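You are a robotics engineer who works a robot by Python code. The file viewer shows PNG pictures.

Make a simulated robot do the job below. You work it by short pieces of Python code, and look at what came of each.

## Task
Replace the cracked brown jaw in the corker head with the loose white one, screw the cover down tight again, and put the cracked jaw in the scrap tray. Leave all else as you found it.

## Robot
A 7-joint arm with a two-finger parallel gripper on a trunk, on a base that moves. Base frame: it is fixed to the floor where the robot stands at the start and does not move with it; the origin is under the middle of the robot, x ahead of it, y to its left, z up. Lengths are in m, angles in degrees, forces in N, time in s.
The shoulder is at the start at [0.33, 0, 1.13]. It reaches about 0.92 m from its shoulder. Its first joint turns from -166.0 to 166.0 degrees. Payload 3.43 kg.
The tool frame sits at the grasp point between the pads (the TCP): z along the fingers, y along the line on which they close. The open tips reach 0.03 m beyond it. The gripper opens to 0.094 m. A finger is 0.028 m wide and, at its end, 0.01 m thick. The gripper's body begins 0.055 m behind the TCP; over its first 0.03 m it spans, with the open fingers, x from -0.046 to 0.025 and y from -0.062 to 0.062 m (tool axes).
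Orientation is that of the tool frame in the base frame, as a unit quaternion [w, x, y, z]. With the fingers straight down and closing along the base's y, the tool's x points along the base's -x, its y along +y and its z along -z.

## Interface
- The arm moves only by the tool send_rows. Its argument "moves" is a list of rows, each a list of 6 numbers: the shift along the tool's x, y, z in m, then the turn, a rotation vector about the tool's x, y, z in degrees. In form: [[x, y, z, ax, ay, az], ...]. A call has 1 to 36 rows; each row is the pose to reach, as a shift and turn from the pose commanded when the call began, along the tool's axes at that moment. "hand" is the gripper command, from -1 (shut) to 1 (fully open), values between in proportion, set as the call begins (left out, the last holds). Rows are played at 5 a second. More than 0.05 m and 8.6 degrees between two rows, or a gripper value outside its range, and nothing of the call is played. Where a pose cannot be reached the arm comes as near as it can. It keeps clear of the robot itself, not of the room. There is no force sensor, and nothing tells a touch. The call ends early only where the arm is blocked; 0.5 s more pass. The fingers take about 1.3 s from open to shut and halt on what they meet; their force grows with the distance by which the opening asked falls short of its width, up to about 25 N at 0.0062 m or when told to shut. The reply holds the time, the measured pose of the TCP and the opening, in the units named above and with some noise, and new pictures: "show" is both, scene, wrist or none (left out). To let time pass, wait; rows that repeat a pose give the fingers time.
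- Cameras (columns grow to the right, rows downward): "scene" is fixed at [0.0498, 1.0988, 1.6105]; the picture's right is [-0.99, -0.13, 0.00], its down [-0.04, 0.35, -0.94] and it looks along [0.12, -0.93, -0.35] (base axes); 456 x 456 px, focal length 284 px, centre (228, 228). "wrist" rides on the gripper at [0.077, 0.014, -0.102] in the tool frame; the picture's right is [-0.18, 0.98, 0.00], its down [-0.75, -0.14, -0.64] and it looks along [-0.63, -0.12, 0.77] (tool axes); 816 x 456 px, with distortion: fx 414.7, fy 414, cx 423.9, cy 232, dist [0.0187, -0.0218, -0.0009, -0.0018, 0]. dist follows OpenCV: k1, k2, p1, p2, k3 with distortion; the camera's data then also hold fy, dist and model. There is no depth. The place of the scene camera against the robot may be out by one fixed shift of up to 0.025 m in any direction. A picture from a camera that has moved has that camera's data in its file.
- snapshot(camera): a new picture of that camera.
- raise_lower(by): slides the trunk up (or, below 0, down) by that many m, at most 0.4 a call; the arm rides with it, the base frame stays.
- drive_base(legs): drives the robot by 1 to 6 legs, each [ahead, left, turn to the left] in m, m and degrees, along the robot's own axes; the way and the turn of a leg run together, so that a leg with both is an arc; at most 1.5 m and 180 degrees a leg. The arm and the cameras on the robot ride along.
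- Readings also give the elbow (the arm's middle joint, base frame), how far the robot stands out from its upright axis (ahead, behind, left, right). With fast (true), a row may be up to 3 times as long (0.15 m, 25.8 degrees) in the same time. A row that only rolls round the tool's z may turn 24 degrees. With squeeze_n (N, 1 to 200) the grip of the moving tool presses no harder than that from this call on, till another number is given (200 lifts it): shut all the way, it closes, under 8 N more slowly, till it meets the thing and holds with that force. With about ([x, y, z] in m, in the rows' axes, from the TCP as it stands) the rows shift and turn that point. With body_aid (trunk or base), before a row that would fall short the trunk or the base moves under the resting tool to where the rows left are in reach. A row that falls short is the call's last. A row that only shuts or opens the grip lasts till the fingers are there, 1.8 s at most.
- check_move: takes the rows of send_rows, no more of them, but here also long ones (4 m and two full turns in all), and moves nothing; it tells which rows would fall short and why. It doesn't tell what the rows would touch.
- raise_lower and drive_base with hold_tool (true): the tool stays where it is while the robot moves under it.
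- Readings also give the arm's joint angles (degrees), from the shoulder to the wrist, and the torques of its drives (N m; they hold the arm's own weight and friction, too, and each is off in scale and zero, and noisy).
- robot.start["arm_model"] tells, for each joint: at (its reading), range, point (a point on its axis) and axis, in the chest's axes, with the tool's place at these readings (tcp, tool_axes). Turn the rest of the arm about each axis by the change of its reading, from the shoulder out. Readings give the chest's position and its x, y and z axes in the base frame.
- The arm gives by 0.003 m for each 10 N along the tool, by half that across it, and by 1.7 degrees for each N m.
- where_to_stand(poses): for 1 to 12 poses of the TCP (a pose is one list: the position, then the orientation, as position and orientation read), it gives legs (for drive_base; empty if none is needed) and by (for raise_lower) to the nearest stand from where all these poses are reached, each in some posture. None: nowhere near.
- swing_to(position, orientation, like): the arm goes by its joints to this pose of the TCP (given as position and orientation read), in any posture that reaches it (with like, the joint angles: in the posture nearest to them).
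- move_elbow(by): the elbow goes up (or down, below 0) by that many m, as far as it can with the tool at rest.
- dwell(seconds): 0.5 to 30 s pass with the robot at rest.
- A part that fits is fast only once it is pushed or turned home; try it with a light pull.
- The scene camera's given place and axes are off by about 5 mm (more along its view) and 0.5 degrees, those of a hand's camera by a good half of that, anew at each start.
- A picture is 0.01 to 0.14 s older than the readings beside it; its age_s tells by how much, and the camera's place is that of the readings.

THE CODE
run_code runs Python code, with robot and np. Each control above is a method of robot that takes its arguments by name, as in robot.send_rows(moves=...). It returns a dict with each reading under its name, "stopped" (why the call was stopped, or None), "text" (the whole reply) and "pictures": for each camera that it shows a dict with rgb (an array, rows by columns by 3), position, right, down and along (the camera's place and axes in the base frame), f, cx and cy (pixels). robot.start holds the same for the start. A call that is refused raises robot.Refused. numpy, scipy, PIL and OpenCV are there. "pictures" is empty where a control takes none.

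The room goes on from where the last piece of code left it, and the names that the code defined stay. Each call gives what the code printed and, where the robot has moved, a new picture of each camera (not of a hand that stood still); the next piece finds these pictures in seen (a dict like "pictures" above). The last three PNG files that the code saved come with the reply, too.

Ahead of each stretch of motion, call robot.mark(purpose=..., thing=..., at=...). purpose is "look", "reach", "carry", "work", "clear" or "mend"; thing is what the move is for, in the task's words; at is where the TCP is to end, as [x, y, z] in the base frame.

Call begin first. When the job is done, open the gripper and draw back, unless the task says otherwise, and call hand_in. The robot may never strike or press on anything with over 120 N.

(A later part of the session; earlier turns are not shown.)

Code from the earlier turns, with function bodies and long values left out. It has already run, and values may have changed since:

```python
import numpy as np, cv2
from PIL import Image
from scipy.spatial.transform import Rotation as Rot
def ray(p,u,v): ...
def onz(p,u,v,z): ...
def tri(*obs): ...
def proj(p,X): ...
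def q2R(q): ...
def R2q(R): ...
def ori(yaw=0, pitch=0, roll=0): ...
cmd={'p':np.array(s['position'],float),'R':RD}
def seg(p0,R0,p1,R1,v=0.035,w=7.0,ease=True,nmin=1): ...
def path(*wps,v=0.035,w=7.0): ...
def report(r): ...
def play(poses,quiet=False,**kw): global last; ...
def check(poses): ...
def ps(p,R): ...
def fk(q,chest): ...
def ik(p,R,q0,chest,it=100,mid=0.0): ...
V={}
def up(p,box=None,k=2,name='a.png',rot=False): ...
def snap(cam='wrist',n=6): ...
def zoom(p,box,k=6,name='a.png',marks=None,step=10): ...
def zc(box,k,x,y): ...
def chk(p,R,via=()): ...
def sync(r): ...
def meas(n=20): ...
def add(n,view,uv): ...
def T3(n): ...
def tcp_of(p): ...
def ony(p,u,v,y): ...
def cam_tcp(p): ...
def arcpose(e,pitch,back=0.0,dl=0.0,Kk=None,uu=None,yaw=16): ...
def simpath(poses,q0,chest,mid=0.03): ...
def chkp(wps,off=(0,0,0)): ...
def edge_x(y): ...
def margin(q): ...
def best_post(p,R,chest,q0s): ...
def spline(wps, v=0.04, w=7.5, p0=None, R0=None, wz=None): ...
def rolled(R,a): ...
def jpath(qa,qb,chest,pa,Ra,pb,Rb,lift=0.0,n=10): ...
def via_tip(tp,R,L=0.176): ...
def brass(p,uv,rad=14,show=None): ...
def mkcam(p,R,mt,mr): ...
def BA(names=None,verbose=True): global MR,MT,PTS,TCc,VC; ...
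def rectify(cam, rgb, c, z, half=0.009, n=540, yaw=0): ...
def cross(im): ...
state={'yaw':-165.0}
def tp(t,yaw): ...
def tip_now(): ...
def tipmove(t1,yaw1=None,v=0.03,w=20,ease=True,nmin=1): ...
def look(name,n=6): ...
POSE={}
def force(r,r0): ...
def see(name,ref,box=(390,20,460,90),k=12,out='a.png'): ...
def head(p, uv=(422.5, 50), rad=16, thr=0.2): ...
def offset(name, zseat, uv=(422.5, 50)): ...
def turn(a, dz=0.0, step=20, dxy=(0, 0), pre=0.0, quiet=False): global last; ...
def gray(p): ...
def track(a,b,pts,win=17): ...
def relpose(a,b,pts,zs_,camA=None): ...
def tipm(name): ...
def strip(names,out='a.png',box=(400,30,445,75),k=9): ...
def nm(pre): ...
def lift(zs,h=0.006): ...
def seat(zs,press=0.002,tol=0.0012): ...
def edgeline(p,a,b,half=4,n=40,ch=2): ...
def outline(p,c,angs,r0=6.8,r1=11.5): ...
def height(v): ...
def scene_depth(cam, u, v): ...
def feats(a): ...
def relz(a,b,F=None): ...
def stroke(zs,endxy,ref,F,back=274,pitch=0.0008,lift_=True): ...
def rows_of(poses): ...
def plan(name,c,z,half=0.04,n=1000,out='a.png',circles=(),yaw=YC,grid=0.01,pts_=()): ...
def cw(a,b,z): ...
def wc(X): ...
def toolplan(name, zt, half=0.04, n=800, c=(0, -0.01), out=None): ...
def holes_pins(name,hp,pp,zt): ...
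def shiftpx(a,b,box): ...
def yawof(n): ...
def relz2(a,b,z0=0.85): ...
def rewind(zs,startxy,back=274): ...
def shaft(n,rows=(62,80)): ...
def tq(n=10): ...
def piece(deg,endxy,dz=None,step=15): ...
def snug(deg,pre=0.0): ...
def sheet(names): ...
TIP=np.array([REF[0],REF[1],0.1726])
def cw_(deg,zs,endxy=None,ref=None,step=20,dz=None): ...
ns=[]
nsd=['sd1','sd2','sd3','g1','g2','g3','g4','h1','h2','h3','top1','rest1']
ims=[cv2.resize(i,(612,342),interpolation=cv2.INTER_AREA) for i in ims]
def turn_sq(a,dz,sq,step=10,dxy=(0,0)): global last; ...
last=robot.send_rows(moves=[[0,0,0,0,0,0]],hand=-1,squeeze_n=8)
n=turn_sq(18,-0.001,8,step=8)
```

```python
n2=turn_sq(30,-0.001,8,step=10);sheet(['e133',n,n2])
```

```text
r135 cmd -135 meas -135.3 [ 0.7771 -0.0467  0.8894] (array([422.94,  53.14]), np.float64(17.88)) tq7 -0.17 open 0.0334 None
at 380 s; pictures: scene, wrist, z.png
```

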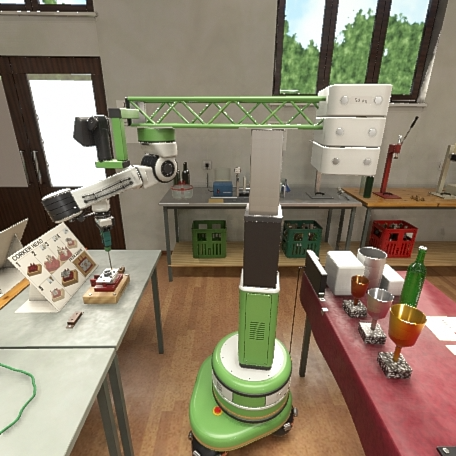

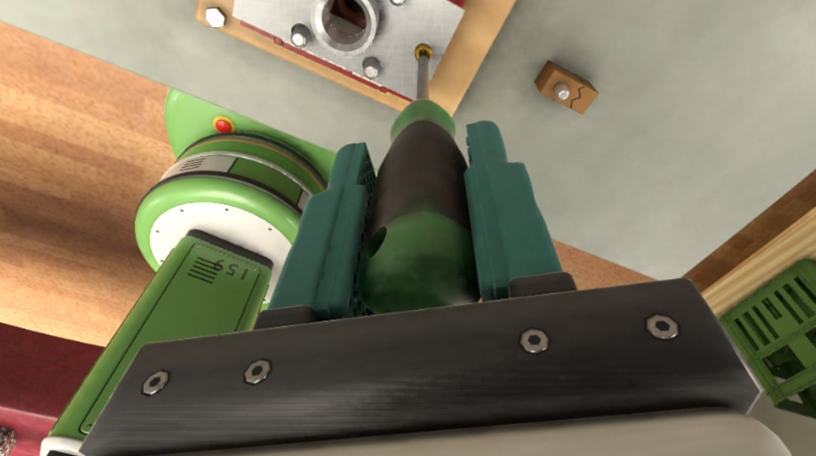

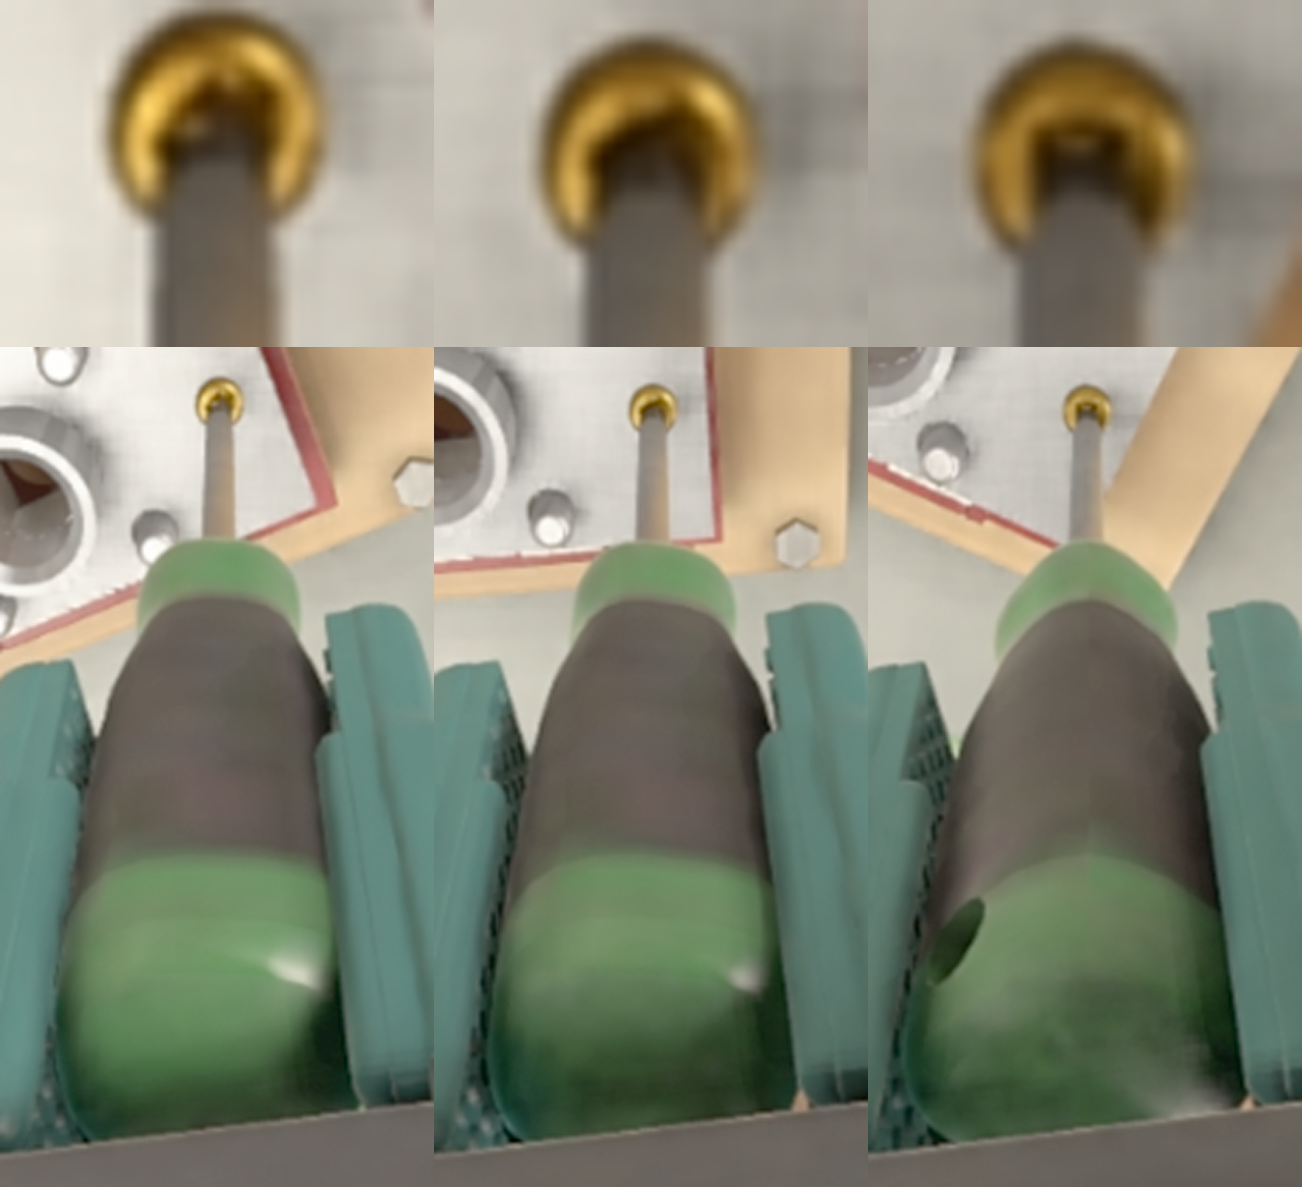

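```python
n3=turn_sq(45,-0.0005,8,step=12);sheet(['e133',n2,n3])
```

```text
r136 cmd -90 meas -90.5 [ 0.7769 -0.0465  0.8879] (array([422.12,  52.52]), np.float64(17.0)) tq7 -0.25 open 0.0326 None
at 382 s; pictures: scene, wrist, z.png
```

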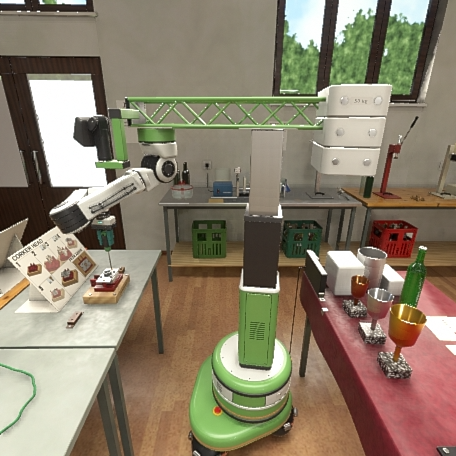

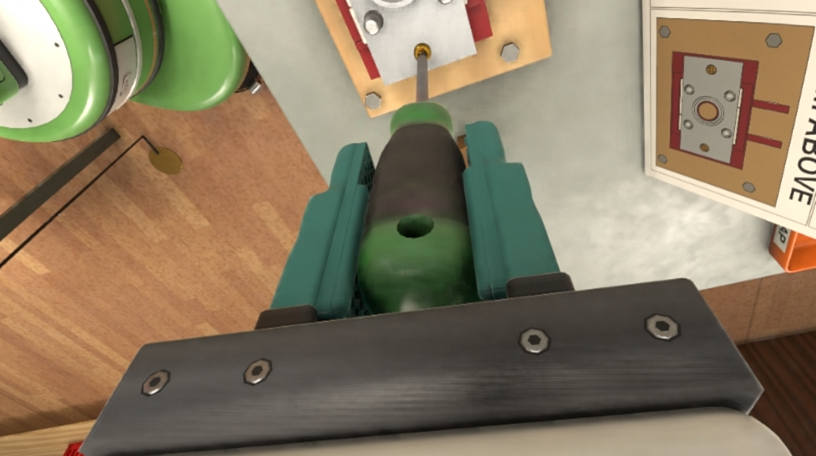

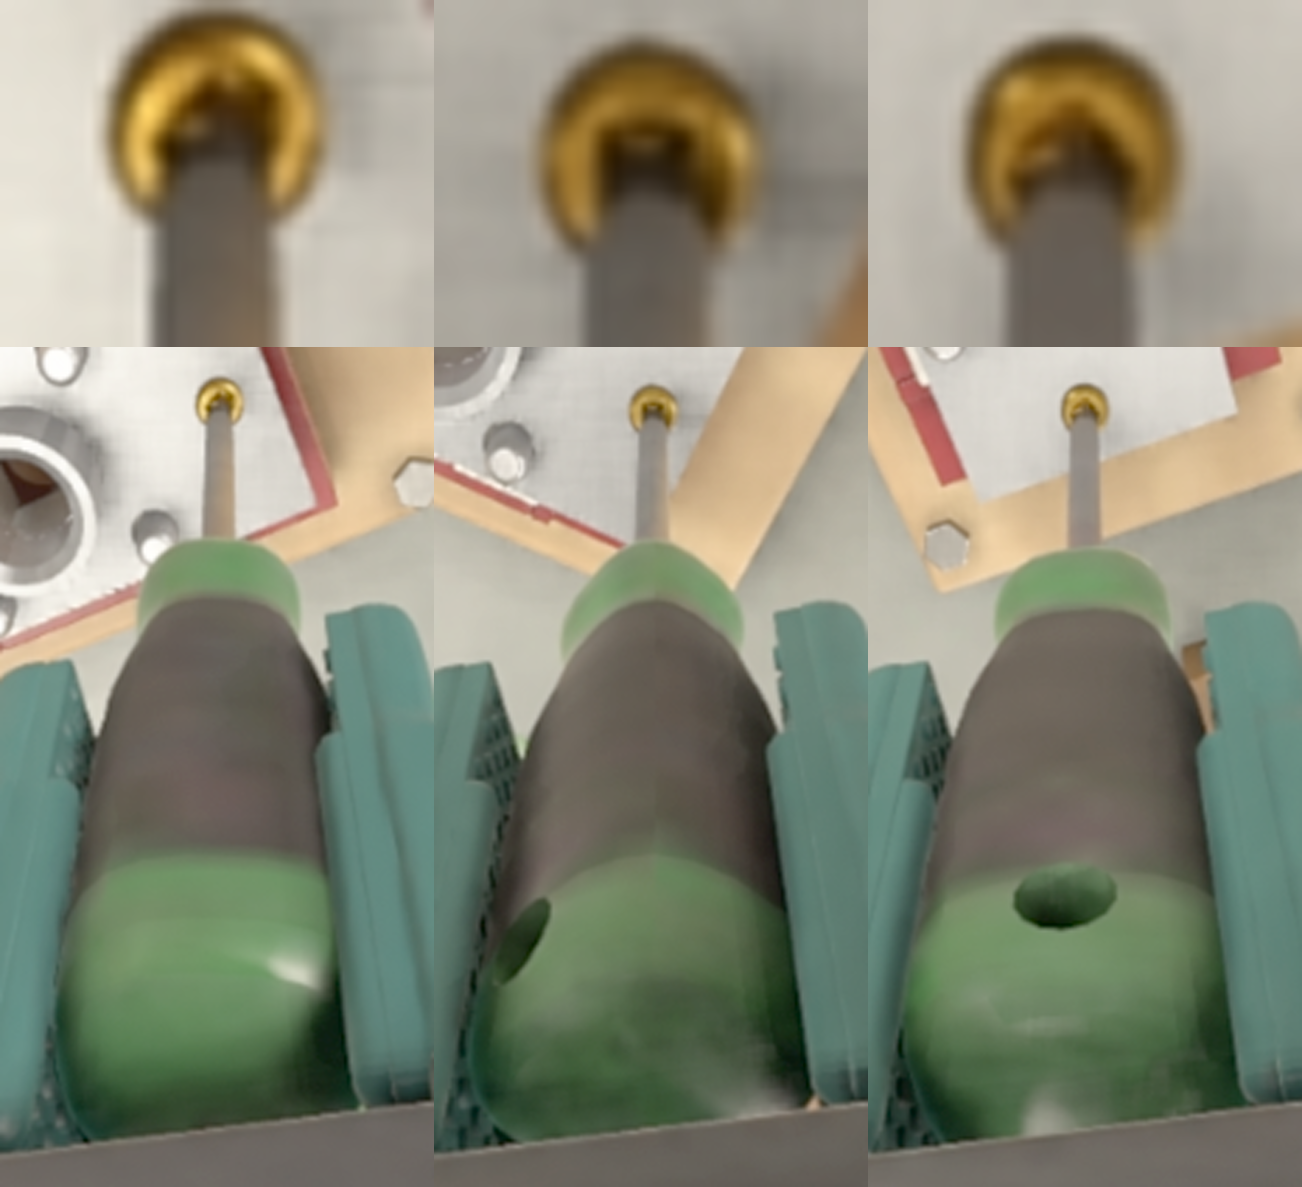

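```python
robot.mark(purpose='work',thing='right cover screw: check it is tight',at=[0.777,-0.047,1.058])
last=robot.send_rows(moves=[[0,0,0,0,0,0],[0,0,0,0,0,0]],hand=-1,squeeze_n=200);print(last['opening'])
n=snug(11,pre=0.003)
if last['joint torques'][6]<0.62: n=snug(5)
sheet([n3,n])
```

```text
0.0324
e137 cmd -101 meas -100.5 [ 0.7762 -0.0478  0.8883] (array([421.81,  51.84]), np.float64(17.12)) tq7 0.04 open 0.0323 None
e138 cmd -106 meas -105.4 [ 0.776  -0.049   0.8883] (array([420.88,  48.68]), np.float64(17.5)) tq7 0.3 open 0.0319 None
at 384 s; pictures: scene, wrist, z.png
```

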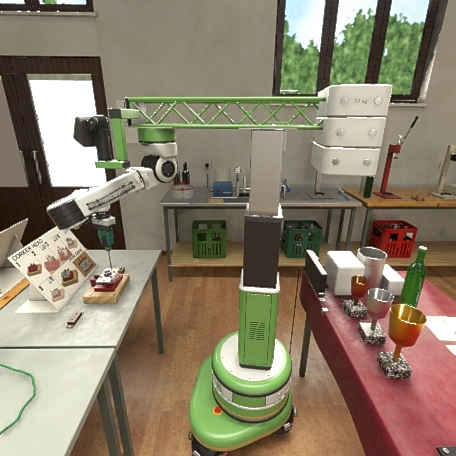

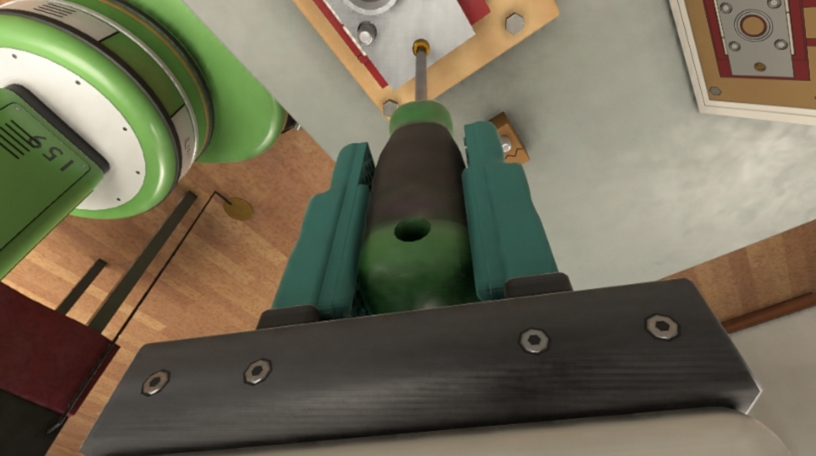

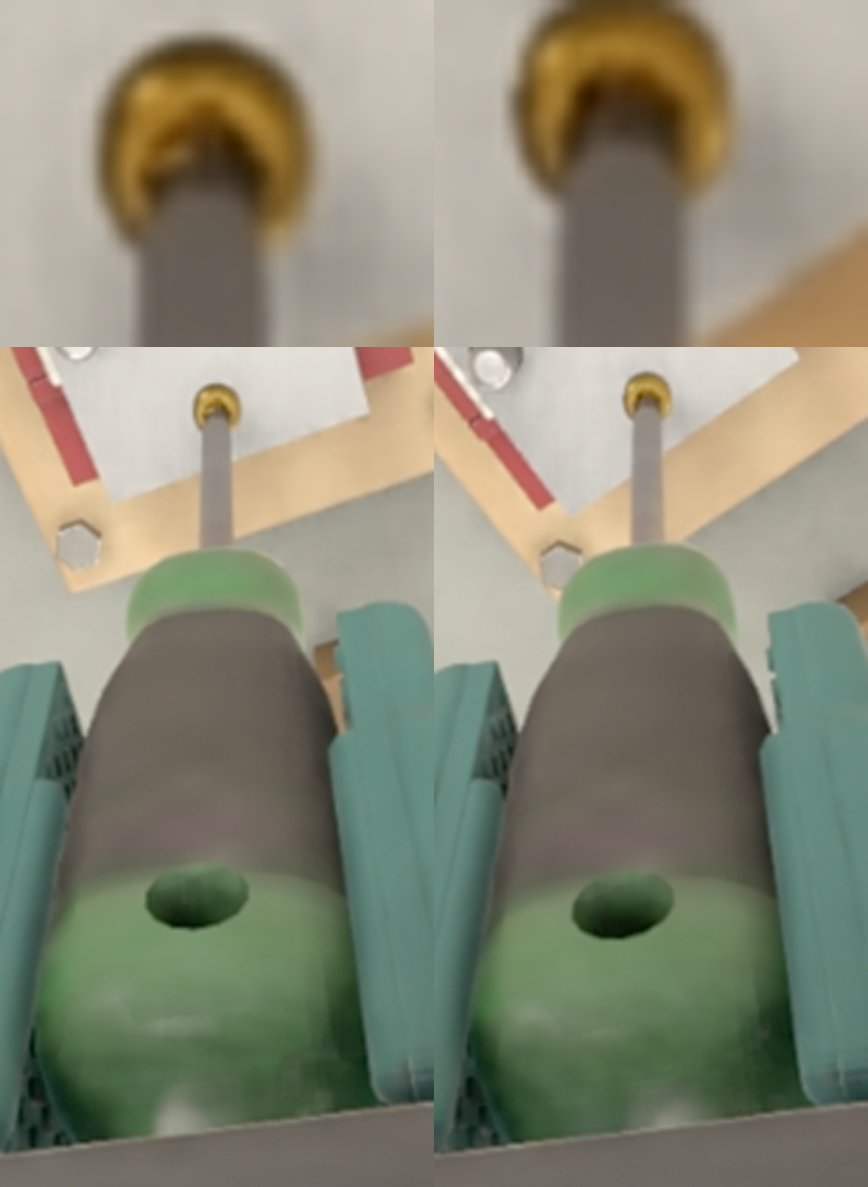

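```python
ns=[]
for deg in [5,5,6,6,6,6]:
    n=snug(deg);ns.append(n)
    if last['joint torques'][6]>0.66 or last['opening']>0.033: break
sheet(['e138']+ns[-2:])
```

```text
e139 cmd -111 meas -108.9 [ 0.7764 -0.0492  0.8879] (array([421.12,  48.8 ]), np.float64(17.5)) tq7 0.77 open 0.0318 None
at 385 s; pictures: scene, wrist, z.png
```

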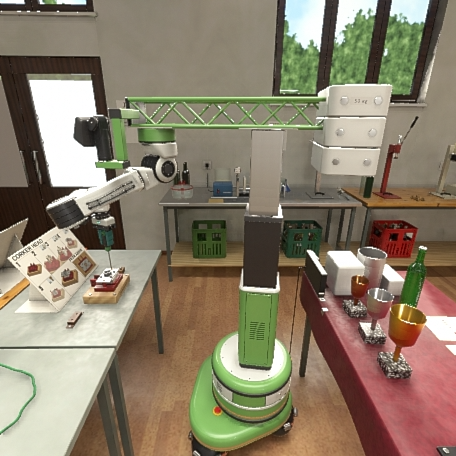

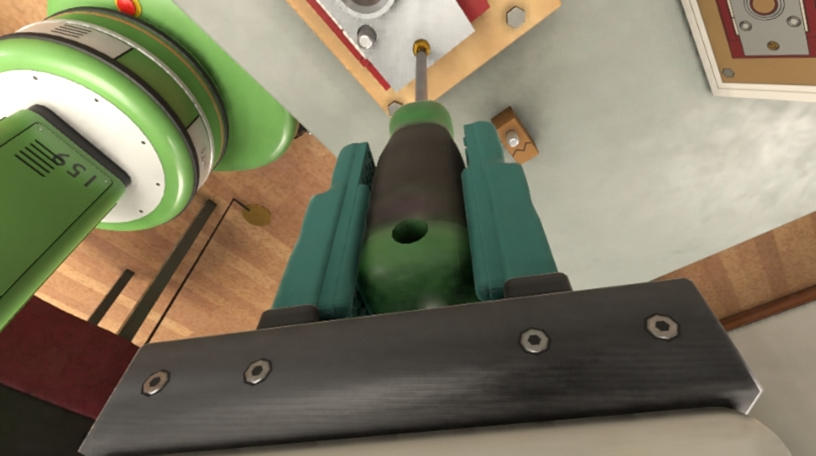

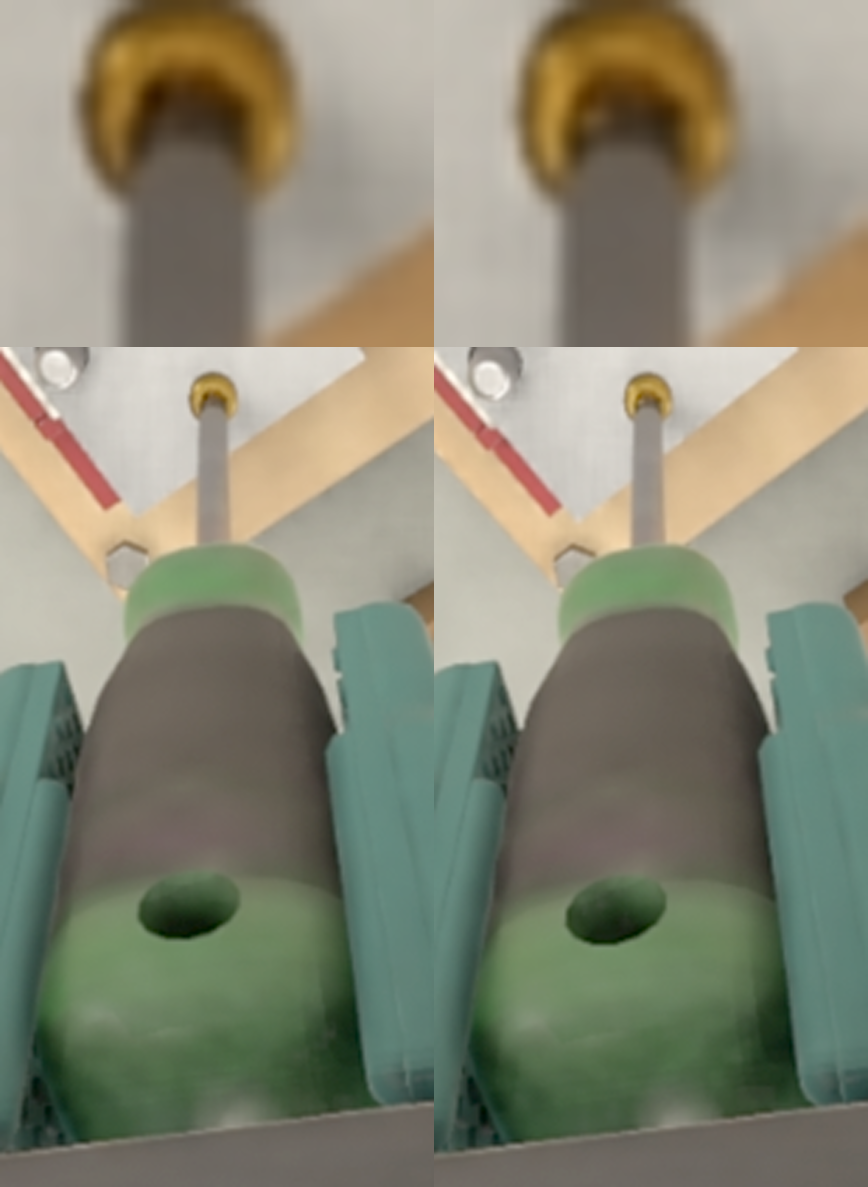

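```python
t_old=tip_now()
REF=onz(TCc,421.1,48.8,0.169);TIP=np.array([REF[0],REF[1],0.1693]);print('TIP',TIP,t_old,tip_now())
for zh in (-0.019,-0.022,-0.025): print('hole',onz(TCc,410,231,zh))
# hole diameter as a depth check
zoom(V['e139'],(380,200,450,260),12,'z.png',marks=[(410,231)])
print(PTS['sdhole']-PTS['sdtip'],np.linalg.norm(PTS['sdhole']-PTS['sdtip']))
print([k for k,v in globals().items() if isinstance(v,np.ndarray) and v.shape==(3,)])
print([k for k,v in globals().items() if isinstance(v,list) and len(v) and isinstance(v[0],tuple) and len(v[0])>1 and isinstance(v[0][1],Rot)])
```

```text
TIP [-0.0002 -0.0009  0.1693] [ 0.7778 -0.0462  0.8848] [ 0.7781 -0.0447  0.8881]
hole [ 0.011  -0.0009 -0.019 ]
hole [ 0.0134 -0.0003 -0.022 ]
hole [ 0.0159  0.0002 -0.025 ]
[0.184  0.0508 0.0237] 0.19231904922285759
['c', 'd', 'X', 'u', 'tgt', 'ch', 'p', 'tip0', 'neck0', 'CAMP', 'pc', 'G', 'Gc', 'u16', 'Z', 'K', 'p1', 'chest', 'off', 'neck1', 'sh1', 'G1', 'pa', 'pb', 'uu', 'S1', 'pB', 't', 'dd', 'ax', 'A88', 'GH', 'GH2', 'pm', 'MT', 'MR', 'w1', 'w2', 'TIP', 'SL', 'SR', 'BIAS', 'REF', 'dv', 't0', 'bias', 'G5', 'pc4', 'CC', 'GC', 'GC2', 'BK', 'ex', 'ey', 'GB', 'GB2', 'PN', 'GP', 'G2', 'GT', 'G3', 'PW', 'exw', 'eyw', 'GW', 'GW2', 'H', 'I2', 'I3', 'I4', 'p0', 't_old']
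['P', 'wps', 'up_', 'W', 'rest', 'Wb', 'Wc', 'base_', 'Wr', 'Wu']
at 385 s; pictures: z.png
```

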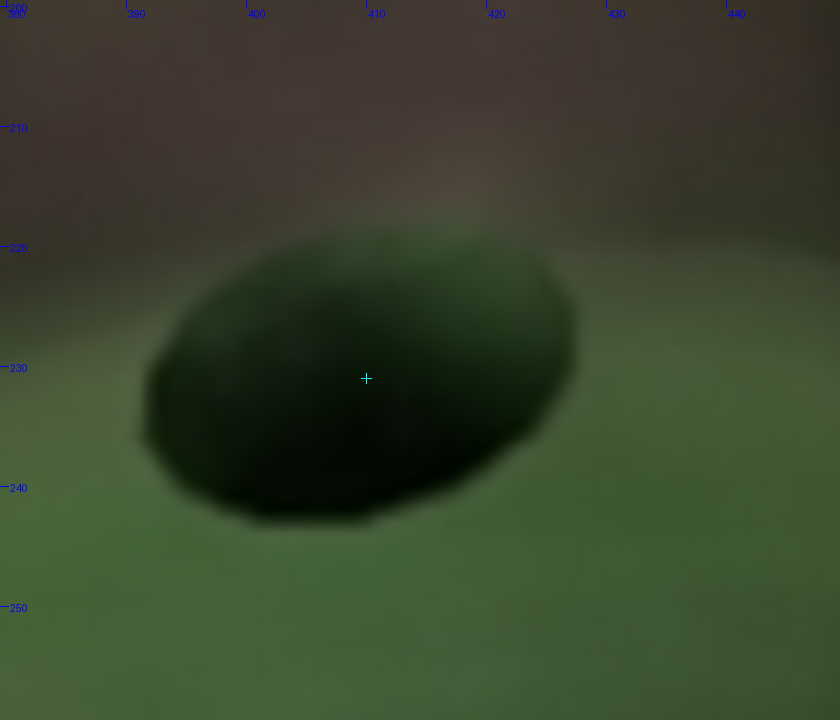

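```python
RL=ori(-190.9,-87.0);axl=RL.apply([0,0,1])
G6=np.array([0.5882,0.2867,0.8165])+0.006*np.array([axl[0],axl[1],0])   # measured pose wanted at set-down
robot.mark(purpose='carry',thing='screwdriver to the table edge',at=[float(x) for x in G6])
t=tip_now()
P=[tp([t[0]-0.0003,t[1]-0.001,t[2]+0.004],-109),tp([t[0]-0.0006,t[1]-0.0015,t[2]+0.011],-109)]
wps=[tp([0.777,-0.044,0.918],-113),tp([0.776,-0.01,0.938],-126),via_tip([0.775,0.07,0.94],ori(-150,-3)),via_tip([0.82,0.23,0.935],ori(-160,-20)),via_tip([0.83,0.33,0.915],ori(-160,-45)),via_tip([0.80,0.33,0.885],ori(-170,-68)),(G6+[0.003,0.006,0.06],ori(-187,-83)),(G6+[0.0015,0.002,0.014],RL,0.018)]
P+=spline(wps,v=0.035,w=7.8,p0=P[-1][0],R0=P[-1][1])
r=check(P);print(len(P))
print(np.round([p+R.apply(TIP) for p,R in P],3)[::2])
if 'every row' in r['text'] and len(P)<=36:
    play(P)
    look('h9',6);print(POSE['h9'][0],POSE['h9'][1].apply([0,0,1]),tipm('h9'))
```

```text
every row is in reach
26
[[ 0.778 -0.046  0.892]
 [ 0.777 -0.045  0.914]
 [ 0.776 -0.012  0.937]
 [ 0.775  0.035  0.945]
 [ 0.78   0.093  0.947]
 [ 0.801  0.171  0.945]
 [ 0.822  0.241  0.941]
 [ 0.829  0.308  0.928]
 [ 0.82   0.333  0.911]
 [ 0.798  0.332  0.891]
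 [ 0.776  0.302  0.869]
 [ 0.763  0.269  0.848]
 [ 0.762  0.259  0.825]]
t 390.8 pos [0.594, 0.2873, 0.8307] err [-1.5837 -0.267   0.2   ] rot err [-0.211  -0.0506 -0.0485] open 0.0317 stopped None
  q [-137.3, 47.9, 129.0, 58.0, 8.8, 69.3, 141.5] tq [1.04, 13.92, -5.4, 3.05, -0.86, 0.93, -0.09] elbow [0.3017, 0.1966, 1.1387] chest [0.4731, 0.0011, 1.4067]
[0.595  0.2873 0.8304] [ 0.9806 -0.1897 -0.0501] [0.7612 0.2561 0.8217]
at 391 s; pictures: scene, wrist
```

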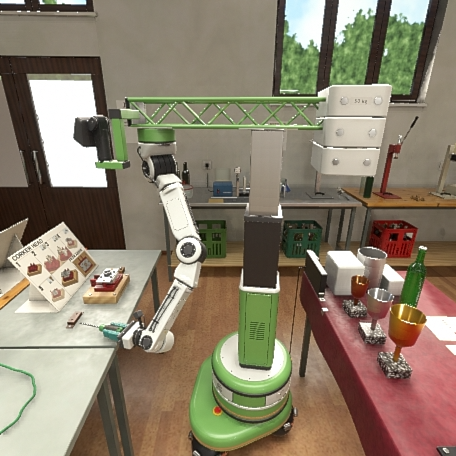

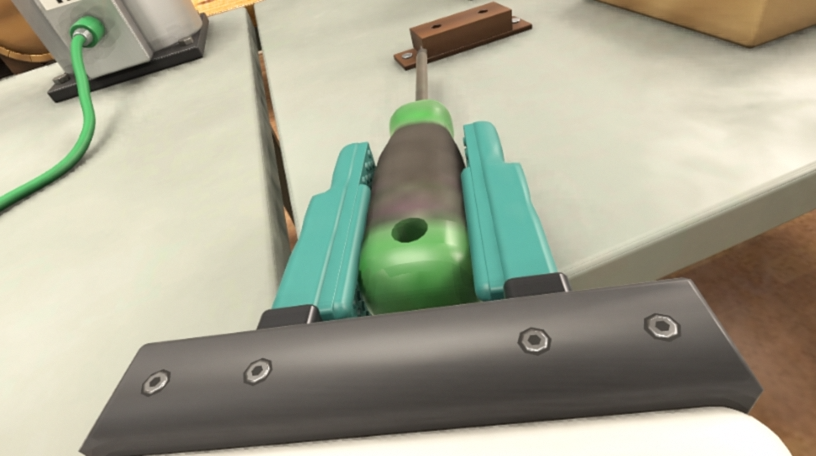

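```python
f0=last
play(seg(cmd['p'],cmd['R'],(cmd['p'][0],cmd['p'][1],0.8168),RL,v=0.004))
look('h10',6);print(POSE['h10'][0],tipm('h10'),force(last,f0),shiftpx('h9','h10',(385,190,465,290)),shiftpx('h9','h10',(398,108,450,150)))
ims=[V[n]['rgb'][:340,260:620] for n in ['h9','h10']]
Image.fromarray(np.hstack(ims)).resize((1440,680),Image.BICUBIC).save('m.png')
```

```text
t 392.2 pos [0.5945, 0.2863, 0.8146] err [-1.0837 -1.267  -2.2   ] rot err [-0.1359 -0.1371  0.0222] open 0.0317 stopped None
  q [-135.5, 45.4, 127.0, 52.7, 10.0, 72.0, 142.1] tq [1.53, 12.94, -5.07, 2.45, -0.74, 0.82, -0.07] elbow [0.3153, 0.1948, 1.1304] chest [0.4729, 0.001, 1.4068]
[0.5948 0.2863 0.815 ] [0.761  0.2552 0.8064] (1.0576635174853215, array([ 0.49, -0.98,  0.33, -0.6 ,  0.12, -0.11,  0.02])) (array([-0.05,  0.02], dtype=float32), 0.998) (array([-0.08, -0.03], dtype=float32), 0.998)
at 392 s; pictures: scene, wrist, m.png
```

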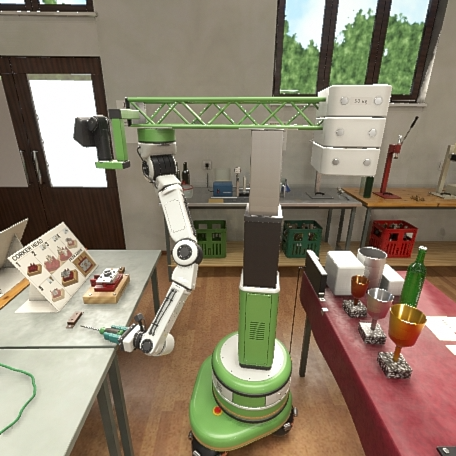

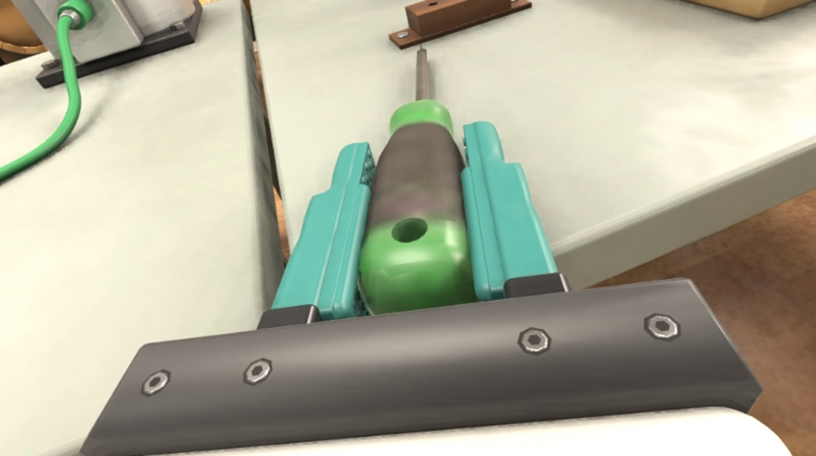

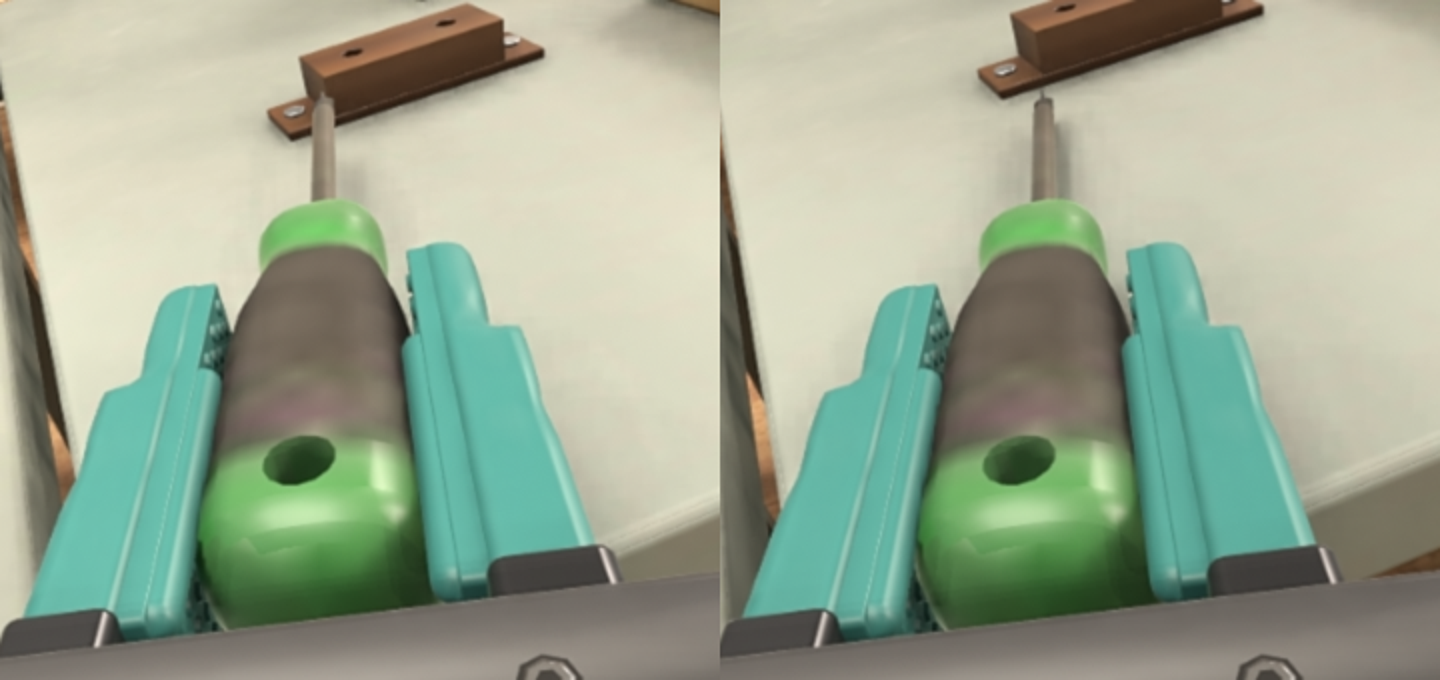

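```python
pL=POSE['h10'][0].copy();hx=np.array([axl[0],axl[1],0]);hx/=np.linalg.norm(hx)
GTop=pL+0.006*hx;GTop[2]=0.835
def pitch_path(yaw=-190.9,pend=0,extra=0.004,off=(0.001,0.0013,0.002),n=12):
    out=[]
    for s in np.linspace(0,1,n+1)[1:]:
        pt=-87+(pend+87)*s;th=np.radians(90+pt)
        z=max(0.817,0.801+0.003+0.030*np.sin(th)+0.011*np.cos(th))+extra*np.sin(np.pi*s)
        p=pL+(GTop-pL)*s;p[2]=z
        out.append((p+off,ori(-190.9+(yaw+190.9)*s,pt)))
    return out
for pend in (0,-8,-15):
    P=pitch_path(pend=pend);print(pend);check(P)
    out=simpath(P,last['joint angles'],np.array(last['chest position']))
    for o in out[2::3]: print('   ',np.round(o[0]),np.round(o[1],4),np.round(o[2],3),np.round(o[3],3))
print(robot.start['arm_model'])
```

```text
0
every row is in reach
    [-140.   60.  136.   85.   21.   37.  127.] 0.0 [0.254 0.22  1.199] [0.414 0.322 0.917]
    [-122.   76.  147.  103.   25.    4.  107.] 0.0 [0.301 0.31  1.289] [0.46  0.314 0.988]
    [-96.  88. 147. 106. -11. -12. 117.] 0.1139 [0.453 0.371 1.363] [0.583 0.308 1.059]
    [-85.  89. 147.  99. -66. -22. 160.] 0.1616 [0.538 0.367 1.376] [0.679 0.273 1.092]
-8
every row is in reach
    [-141.   59.  135.   83.   21.   40.  128.] 0.0 [0.255 0.213 1.191] [0.412 0.323 0.91 ]
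    [-128.   73.  144.  101.   28.   10.  109.] 0.0 [0.28  0.289 1.27 ] [0.45  0.316 0.977]
    [-102.   86.  147.  106.    2.   -9.  111.] 0.0895 [0.414 0.364 1.348] [0.551 0.316 1.044]
    [-84.  91. 147. 103. -42. -15. 135.] 0.1718 [0.534 0.368 1.384] [0.658 0.281 1.088]
-15
every row is in reach
    [-141.   57.  134.   81.   21.   42.  129.] 0.0 [0.257 0.208 1.184] [0.409 0.323 0.903]
    [-132.   70.  142.   98.   29.   15.  111.] 0.0 [0.265 0.27  1.254] [0.442 0.317 0.966]
    [-108.   83.  147.  106.   14.   -7.  105.] 0.066 [0.377 0.353 1.332] [0.523 0.32  1.028]
    [-90.  89. 147. 104. -26. -13. 126.] 0.1401 [0.494 0.372 1.373] [0.62  0.296 1.072]
{'at': [-131.43, 84.47, 65.03, 112.39, -94.48, -115.16, 19.27], 'range': [[-164.0, 164.0], [-66.0, 124.0], [-147.0, 147.0], [2.0, 147.0], [-164.0, 164.0], [-115.0, 115.0], [-172.0, 172.0]], 'point': [[-0.0001, -0.0002, 0.1002], [-0.0001, -0.0002, 0.0002], [-0.0734, 0.0829, -0.0105], [-0.2199, 0.3004, -0.0197], [-0.1435, 0.3667, 0.0277], [0.069, 0.3725, 0.1228], [0.069, 0.3725, 0.0528]], 'axis': [[0.0001, 0.0001, -1.0], [0.7498, 0.6617, 0.0001], [-0.6586, 0.7463, -0.0963], [0.3744, 0.2139, -0.9023], [0.8544, 0.2986, 0.4253], [0.33, -0.944, -0.0003], [0.0, 0.0003, -1.0]], 'slides': [False, False, False, False, False, False, False], 'tcp': [0.069, 0.3725, -0.0822], 'tool_axes': [[-1.0, -0.0001, 0.0], [-0.0001, 1.0, 0.0003], [0.0, 0.0003, -1.0]]}
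at 392 s; pictures: scene, wrist
```

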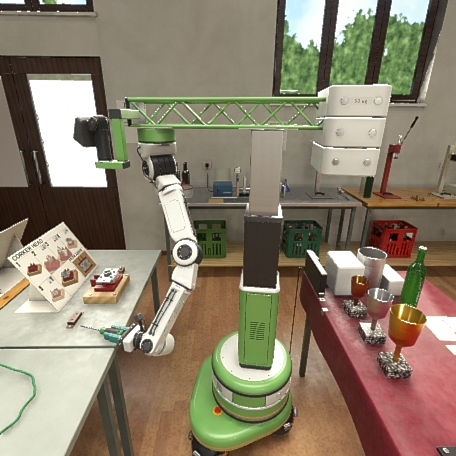

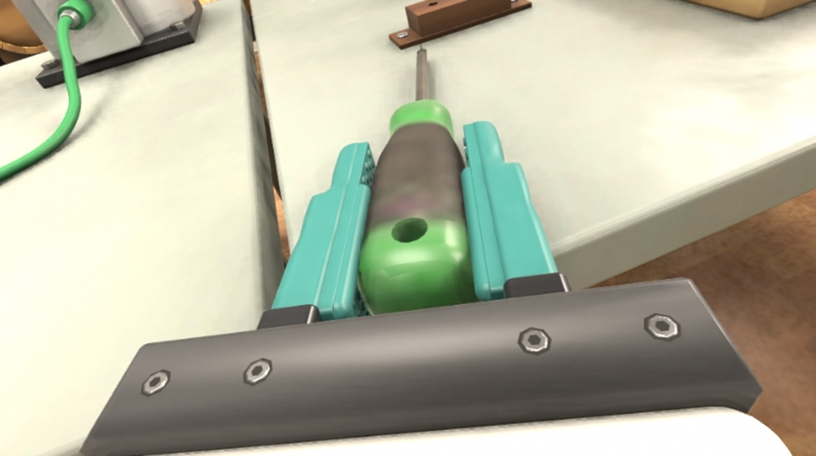

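```python
robot.mark(purpose='clear',thing='screwdriver (change of grip)',at=[float(x) for x in pL])
play([(cmd['p'],cmd['R'])],hand=0.3)
look('h11',4)
print(shiftpx('h10','h11',(390,190,460,290)),shiftpx('h10','h11',(398,108,450,150)))
ims=[V[n]['rgb'][:340,260:620] for n in ['h10','h11']]
Image.fromarray(np.hstack(ims)).resize((1440,680),Image.BICUBIC).save('m.png')
off=np.array([0.001,0.0013,0.002])
ss=np.cumsum(np.r_[0.4,0.8,np.ones(12),0.7,0.4]);ss/=ss[-1];P=[]
for s in ss:
    pt=-87+87*s;th=np.radians(90+pt)
    z=max(0.816,0.801+0.003+0.030*np.sin(th)+0.011*np.cos(th))+0.018*np.sin(np.pi*s*0.72)
    p=pL+(GTop-pL)*s;p[2]=z;P.append((p+off,ori(-190.9,pt)))
print(np.round([p for p,R in P],4)[[0,1,2,5,8,11,15]]);r=check(P)
hsh=shiftpx('h10','h11',(398,108,450,150))[0]
if 'every row' in r['text'] and np.abs(hsh).max()<8:
    robot.mark(purpose='reach',thing='screwdriver (top grip)',at=[float(x) for x in GTop])
    play(P);look('h12',6);print(POSE['h12'][0],POSE['h12'][1].apply([0,0,1]),yawof('h12'))
```

```text
t 393.2 pos [0.5938, 0.2857, 0.8161] err [-1.7837 -1.867  -0.7   ] rot err [-0.1401 -0.1367 -0.1391] open 0.0611 stopped None
  q [-135.7, 45.4, 127.1, 52.8, 10.1, 72.0, 142.2] tq [1.6, 12.46, -5.1, 2.01, -0.76, 0.41, -0.1] elbow [0.3155, 0.1968, 1.1289] chest [0.4729, 0.0009, 1.4068]
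(array([-23.55,   2.18], dtype=float32), 0.897) (array([-9.43,  3.82], dtype=float32), 0.961)
[[0.596  0.2876 0.8209]
 [0.5963 0.2875 0.8256]
 [0.5967 0.2874 0.8312]
 [0.598  0.2872 0.8453]
 [0.5992 0.2869 0.8539]
 [0.6004 0.2867 0.8556]
 [0.6017 0.2865 0.8499]]
every row is in reach
at 393 s; pictures: scene, wrist, m.png
```

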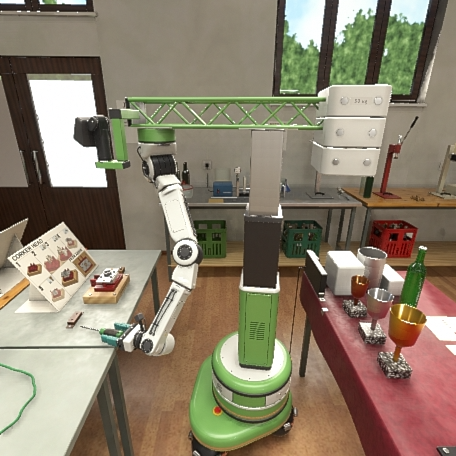

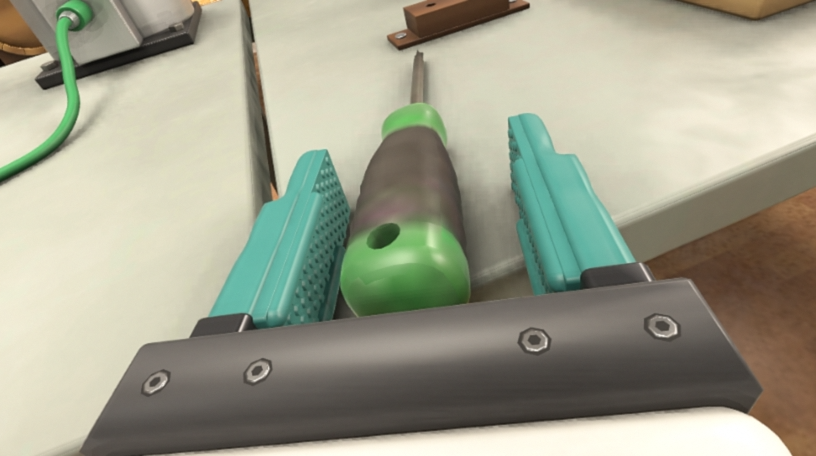

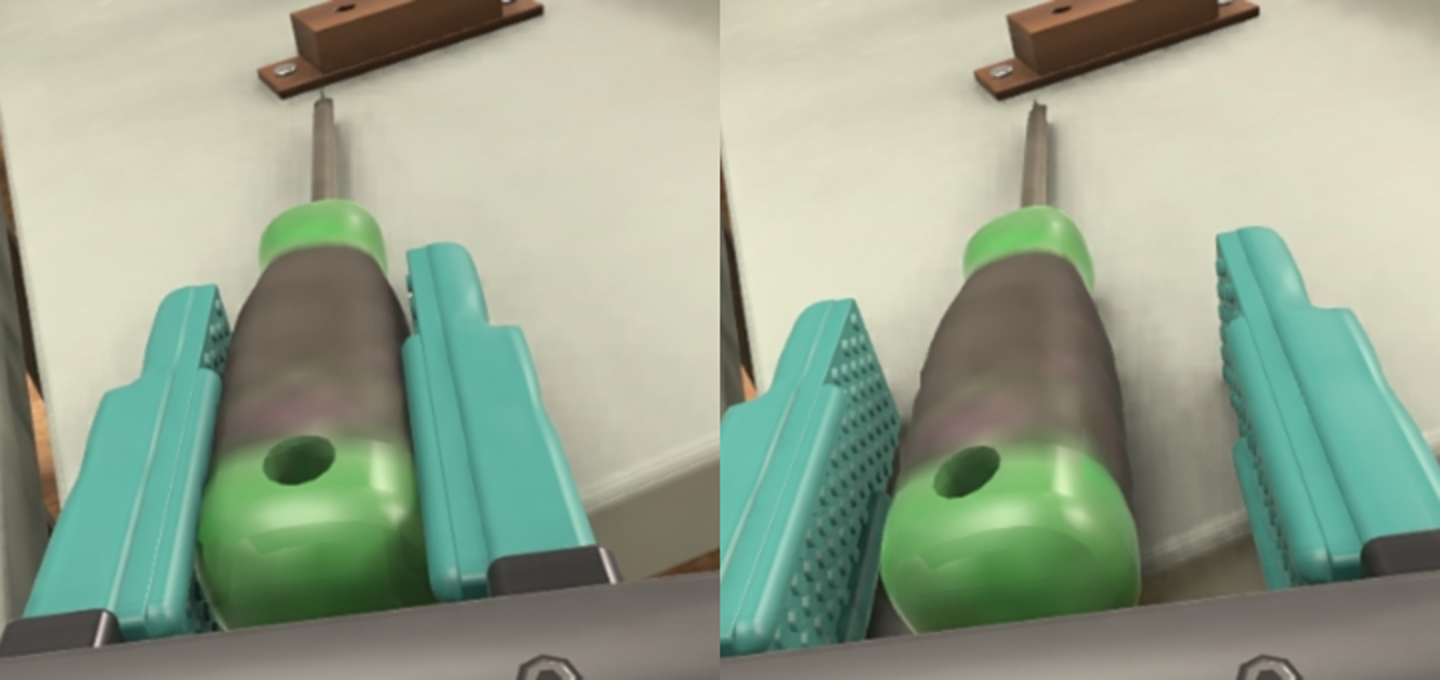

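```python
hy=np.array([-hx[1],hx[0],0]);GTop=GTop+0.0028*hy
P=[(p+0.0028*hy*min(1,(i+1)/3),R) for i,(p,R) in enumerate(P)]
r=check(P)
if 'every row' in r['text']:
    robot.mark(purpose='reach',thing='screwdriver (top grip)',at=[float(x) for x in GTop])
    play(P);look('h12',6);print(POSE['h12'][0],POSE['h12'][1].apply([0,0,1]),yawof('h12'),GTop)
    toolplan('h12',POSE['h12'][0][2]-0.818,half=0.07,n=900,c=(0.02,0),out='a.png')
```

```text
every row is in reach
t 397.7 pos [0.6018, 0.287, 0.8494] err [-0.431  -2.2027 -0.4692] rot err [-0.1031  0.1249  0.003 ] open 0.0617 stopped None
  q [-134.9, 55.0, 135.1, 116.5, 142.9, 74.7, 6.9] tq [1.72, 10.09, -6.9, 5.85, 1.0, 0.0, -0.01] elbow [0.2882, 0.2224, 1.1712] chest [0.4734, 0.0008, 1.4047]
[0.6024 0.2878 0.8492] [-0.0007 -0.0033 -1.    ] 169.11001961253334 [0.6012 0.2879 0.835 ]
at 398 s; pictures: scene, wrist, a.png
```

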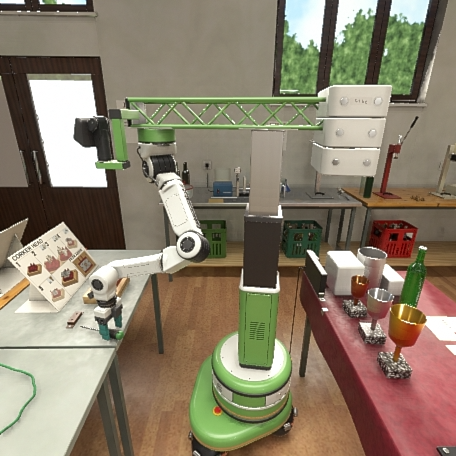

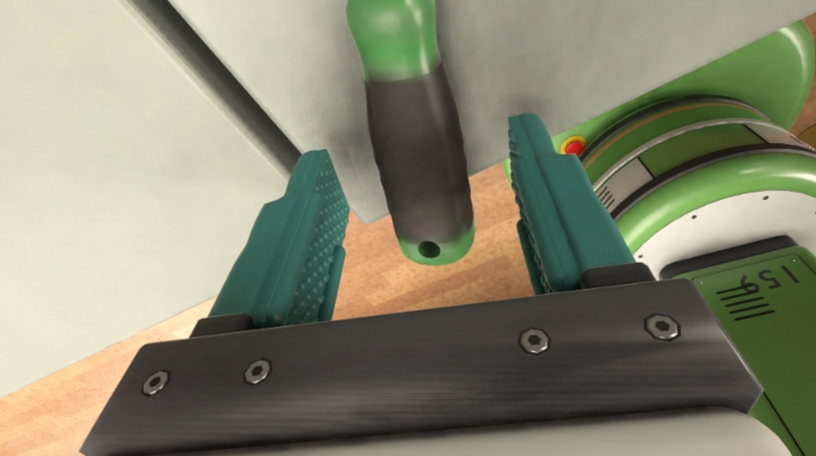

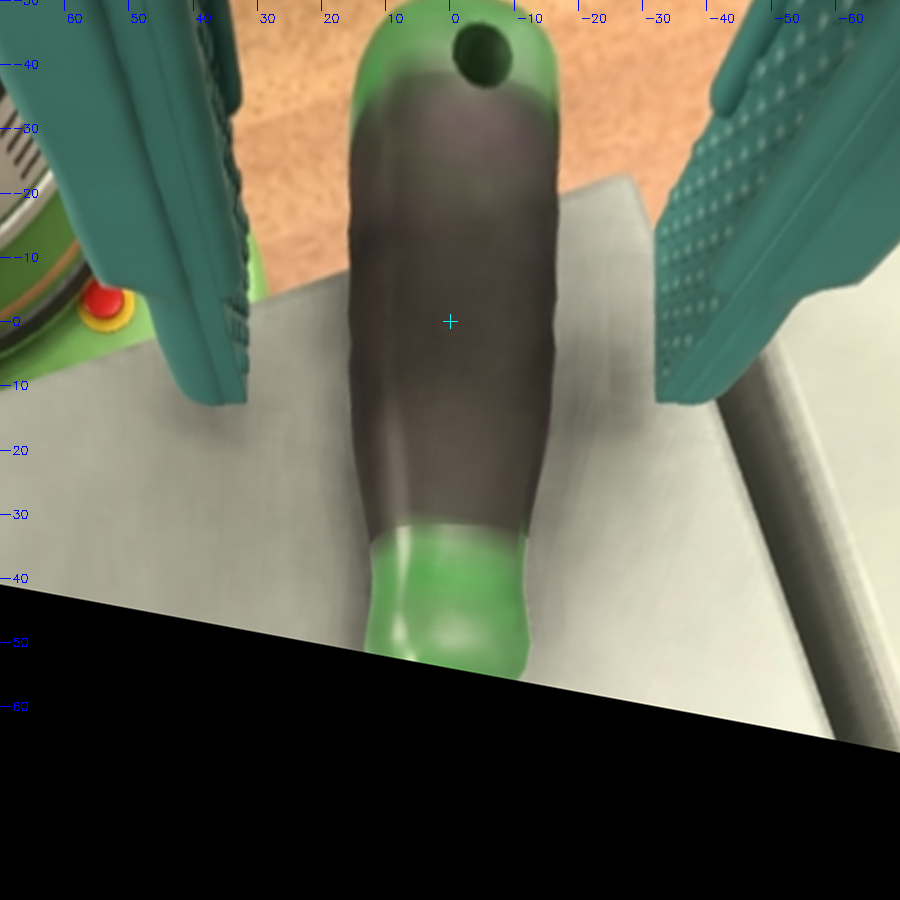

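```python
play(seg(cmd['p'],cmd['R'],(cmd['p'][0]-0.0005,cmd['p'][1]+0.0005,0.836),cmd['R'],v=0.007))
play([(cmd['p'],cmd['R'])],hand=-1)
look('h13',6);print(POSE['h13'][0],yawof('h13'))
ims=[V[n]['rgb'][:340,260:620] for n in ['g1','g4','h13']]
Image.fromarray(np.hstack(ims)).resize((1620,510),Image.BICUBIC).save('m.png')
for n in ['g1','g4','sd2']:
    p,R=cam_tcp(V[n]);print(n,p.round(4),R.apply([1,0,0]).round(3))
p,R=POSE['h13'];print('hole in tool',[R.inv().apply(onz(VC['h13'],*uv,0.8303)-p).round(4) for uv in [(428,275)]])
```

```text
t 398.7 pos [0.6009, 0.2878, 0.8349] err [-0.831  -1.9027 -1.1   ] rot err [-0.2172  0.1358  0.003 ] open 0.0617 stopped None
  q [-134.5, 54.2, 135.9, 113.9, 143.5, 72.8, 7.4] tq [1.32, 9.91, -6.02, 5.88, 1.14, -0.18, -0.05] elbow [0.2909, 0.222, 1.1686] chest [0.4732, 0.0007, 1.4047]
t 399.6 pos [0.6012, 0.2876, 0.8353] err [-0.531  -2.1027 -0.7   ] rot err [-0.2174  0.1359 -0.0078] open 0.0329 stopped None
  q [-134.4, 54.3, 135.9, 113.9, 143.3, 72.8, 7.4] tq [1.73, 11.08, -7.14, 5.52, 1.12, -0.24, -0.07] elbow [0.2909, 0.222, 1.1686] chest [0.4732, 0.0006, 1.4048]
[0.6019 0.2879 0.8354] 169.0603249207793
g1 [1.0137 0.3025 0.8341] [-0.961 -0.276 -0.003]
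g4 [0.9798 0.268  0.8363] [-0.971 -0.241 -0.003]
sd2 [1.0176 0.303  0.8736] [-0.961 -0.277 -0.003]
hole in tool [array([-0.0303, -0.0035,  0.0051])]
at 400 s; pictures: scene, wrist, m.png
```

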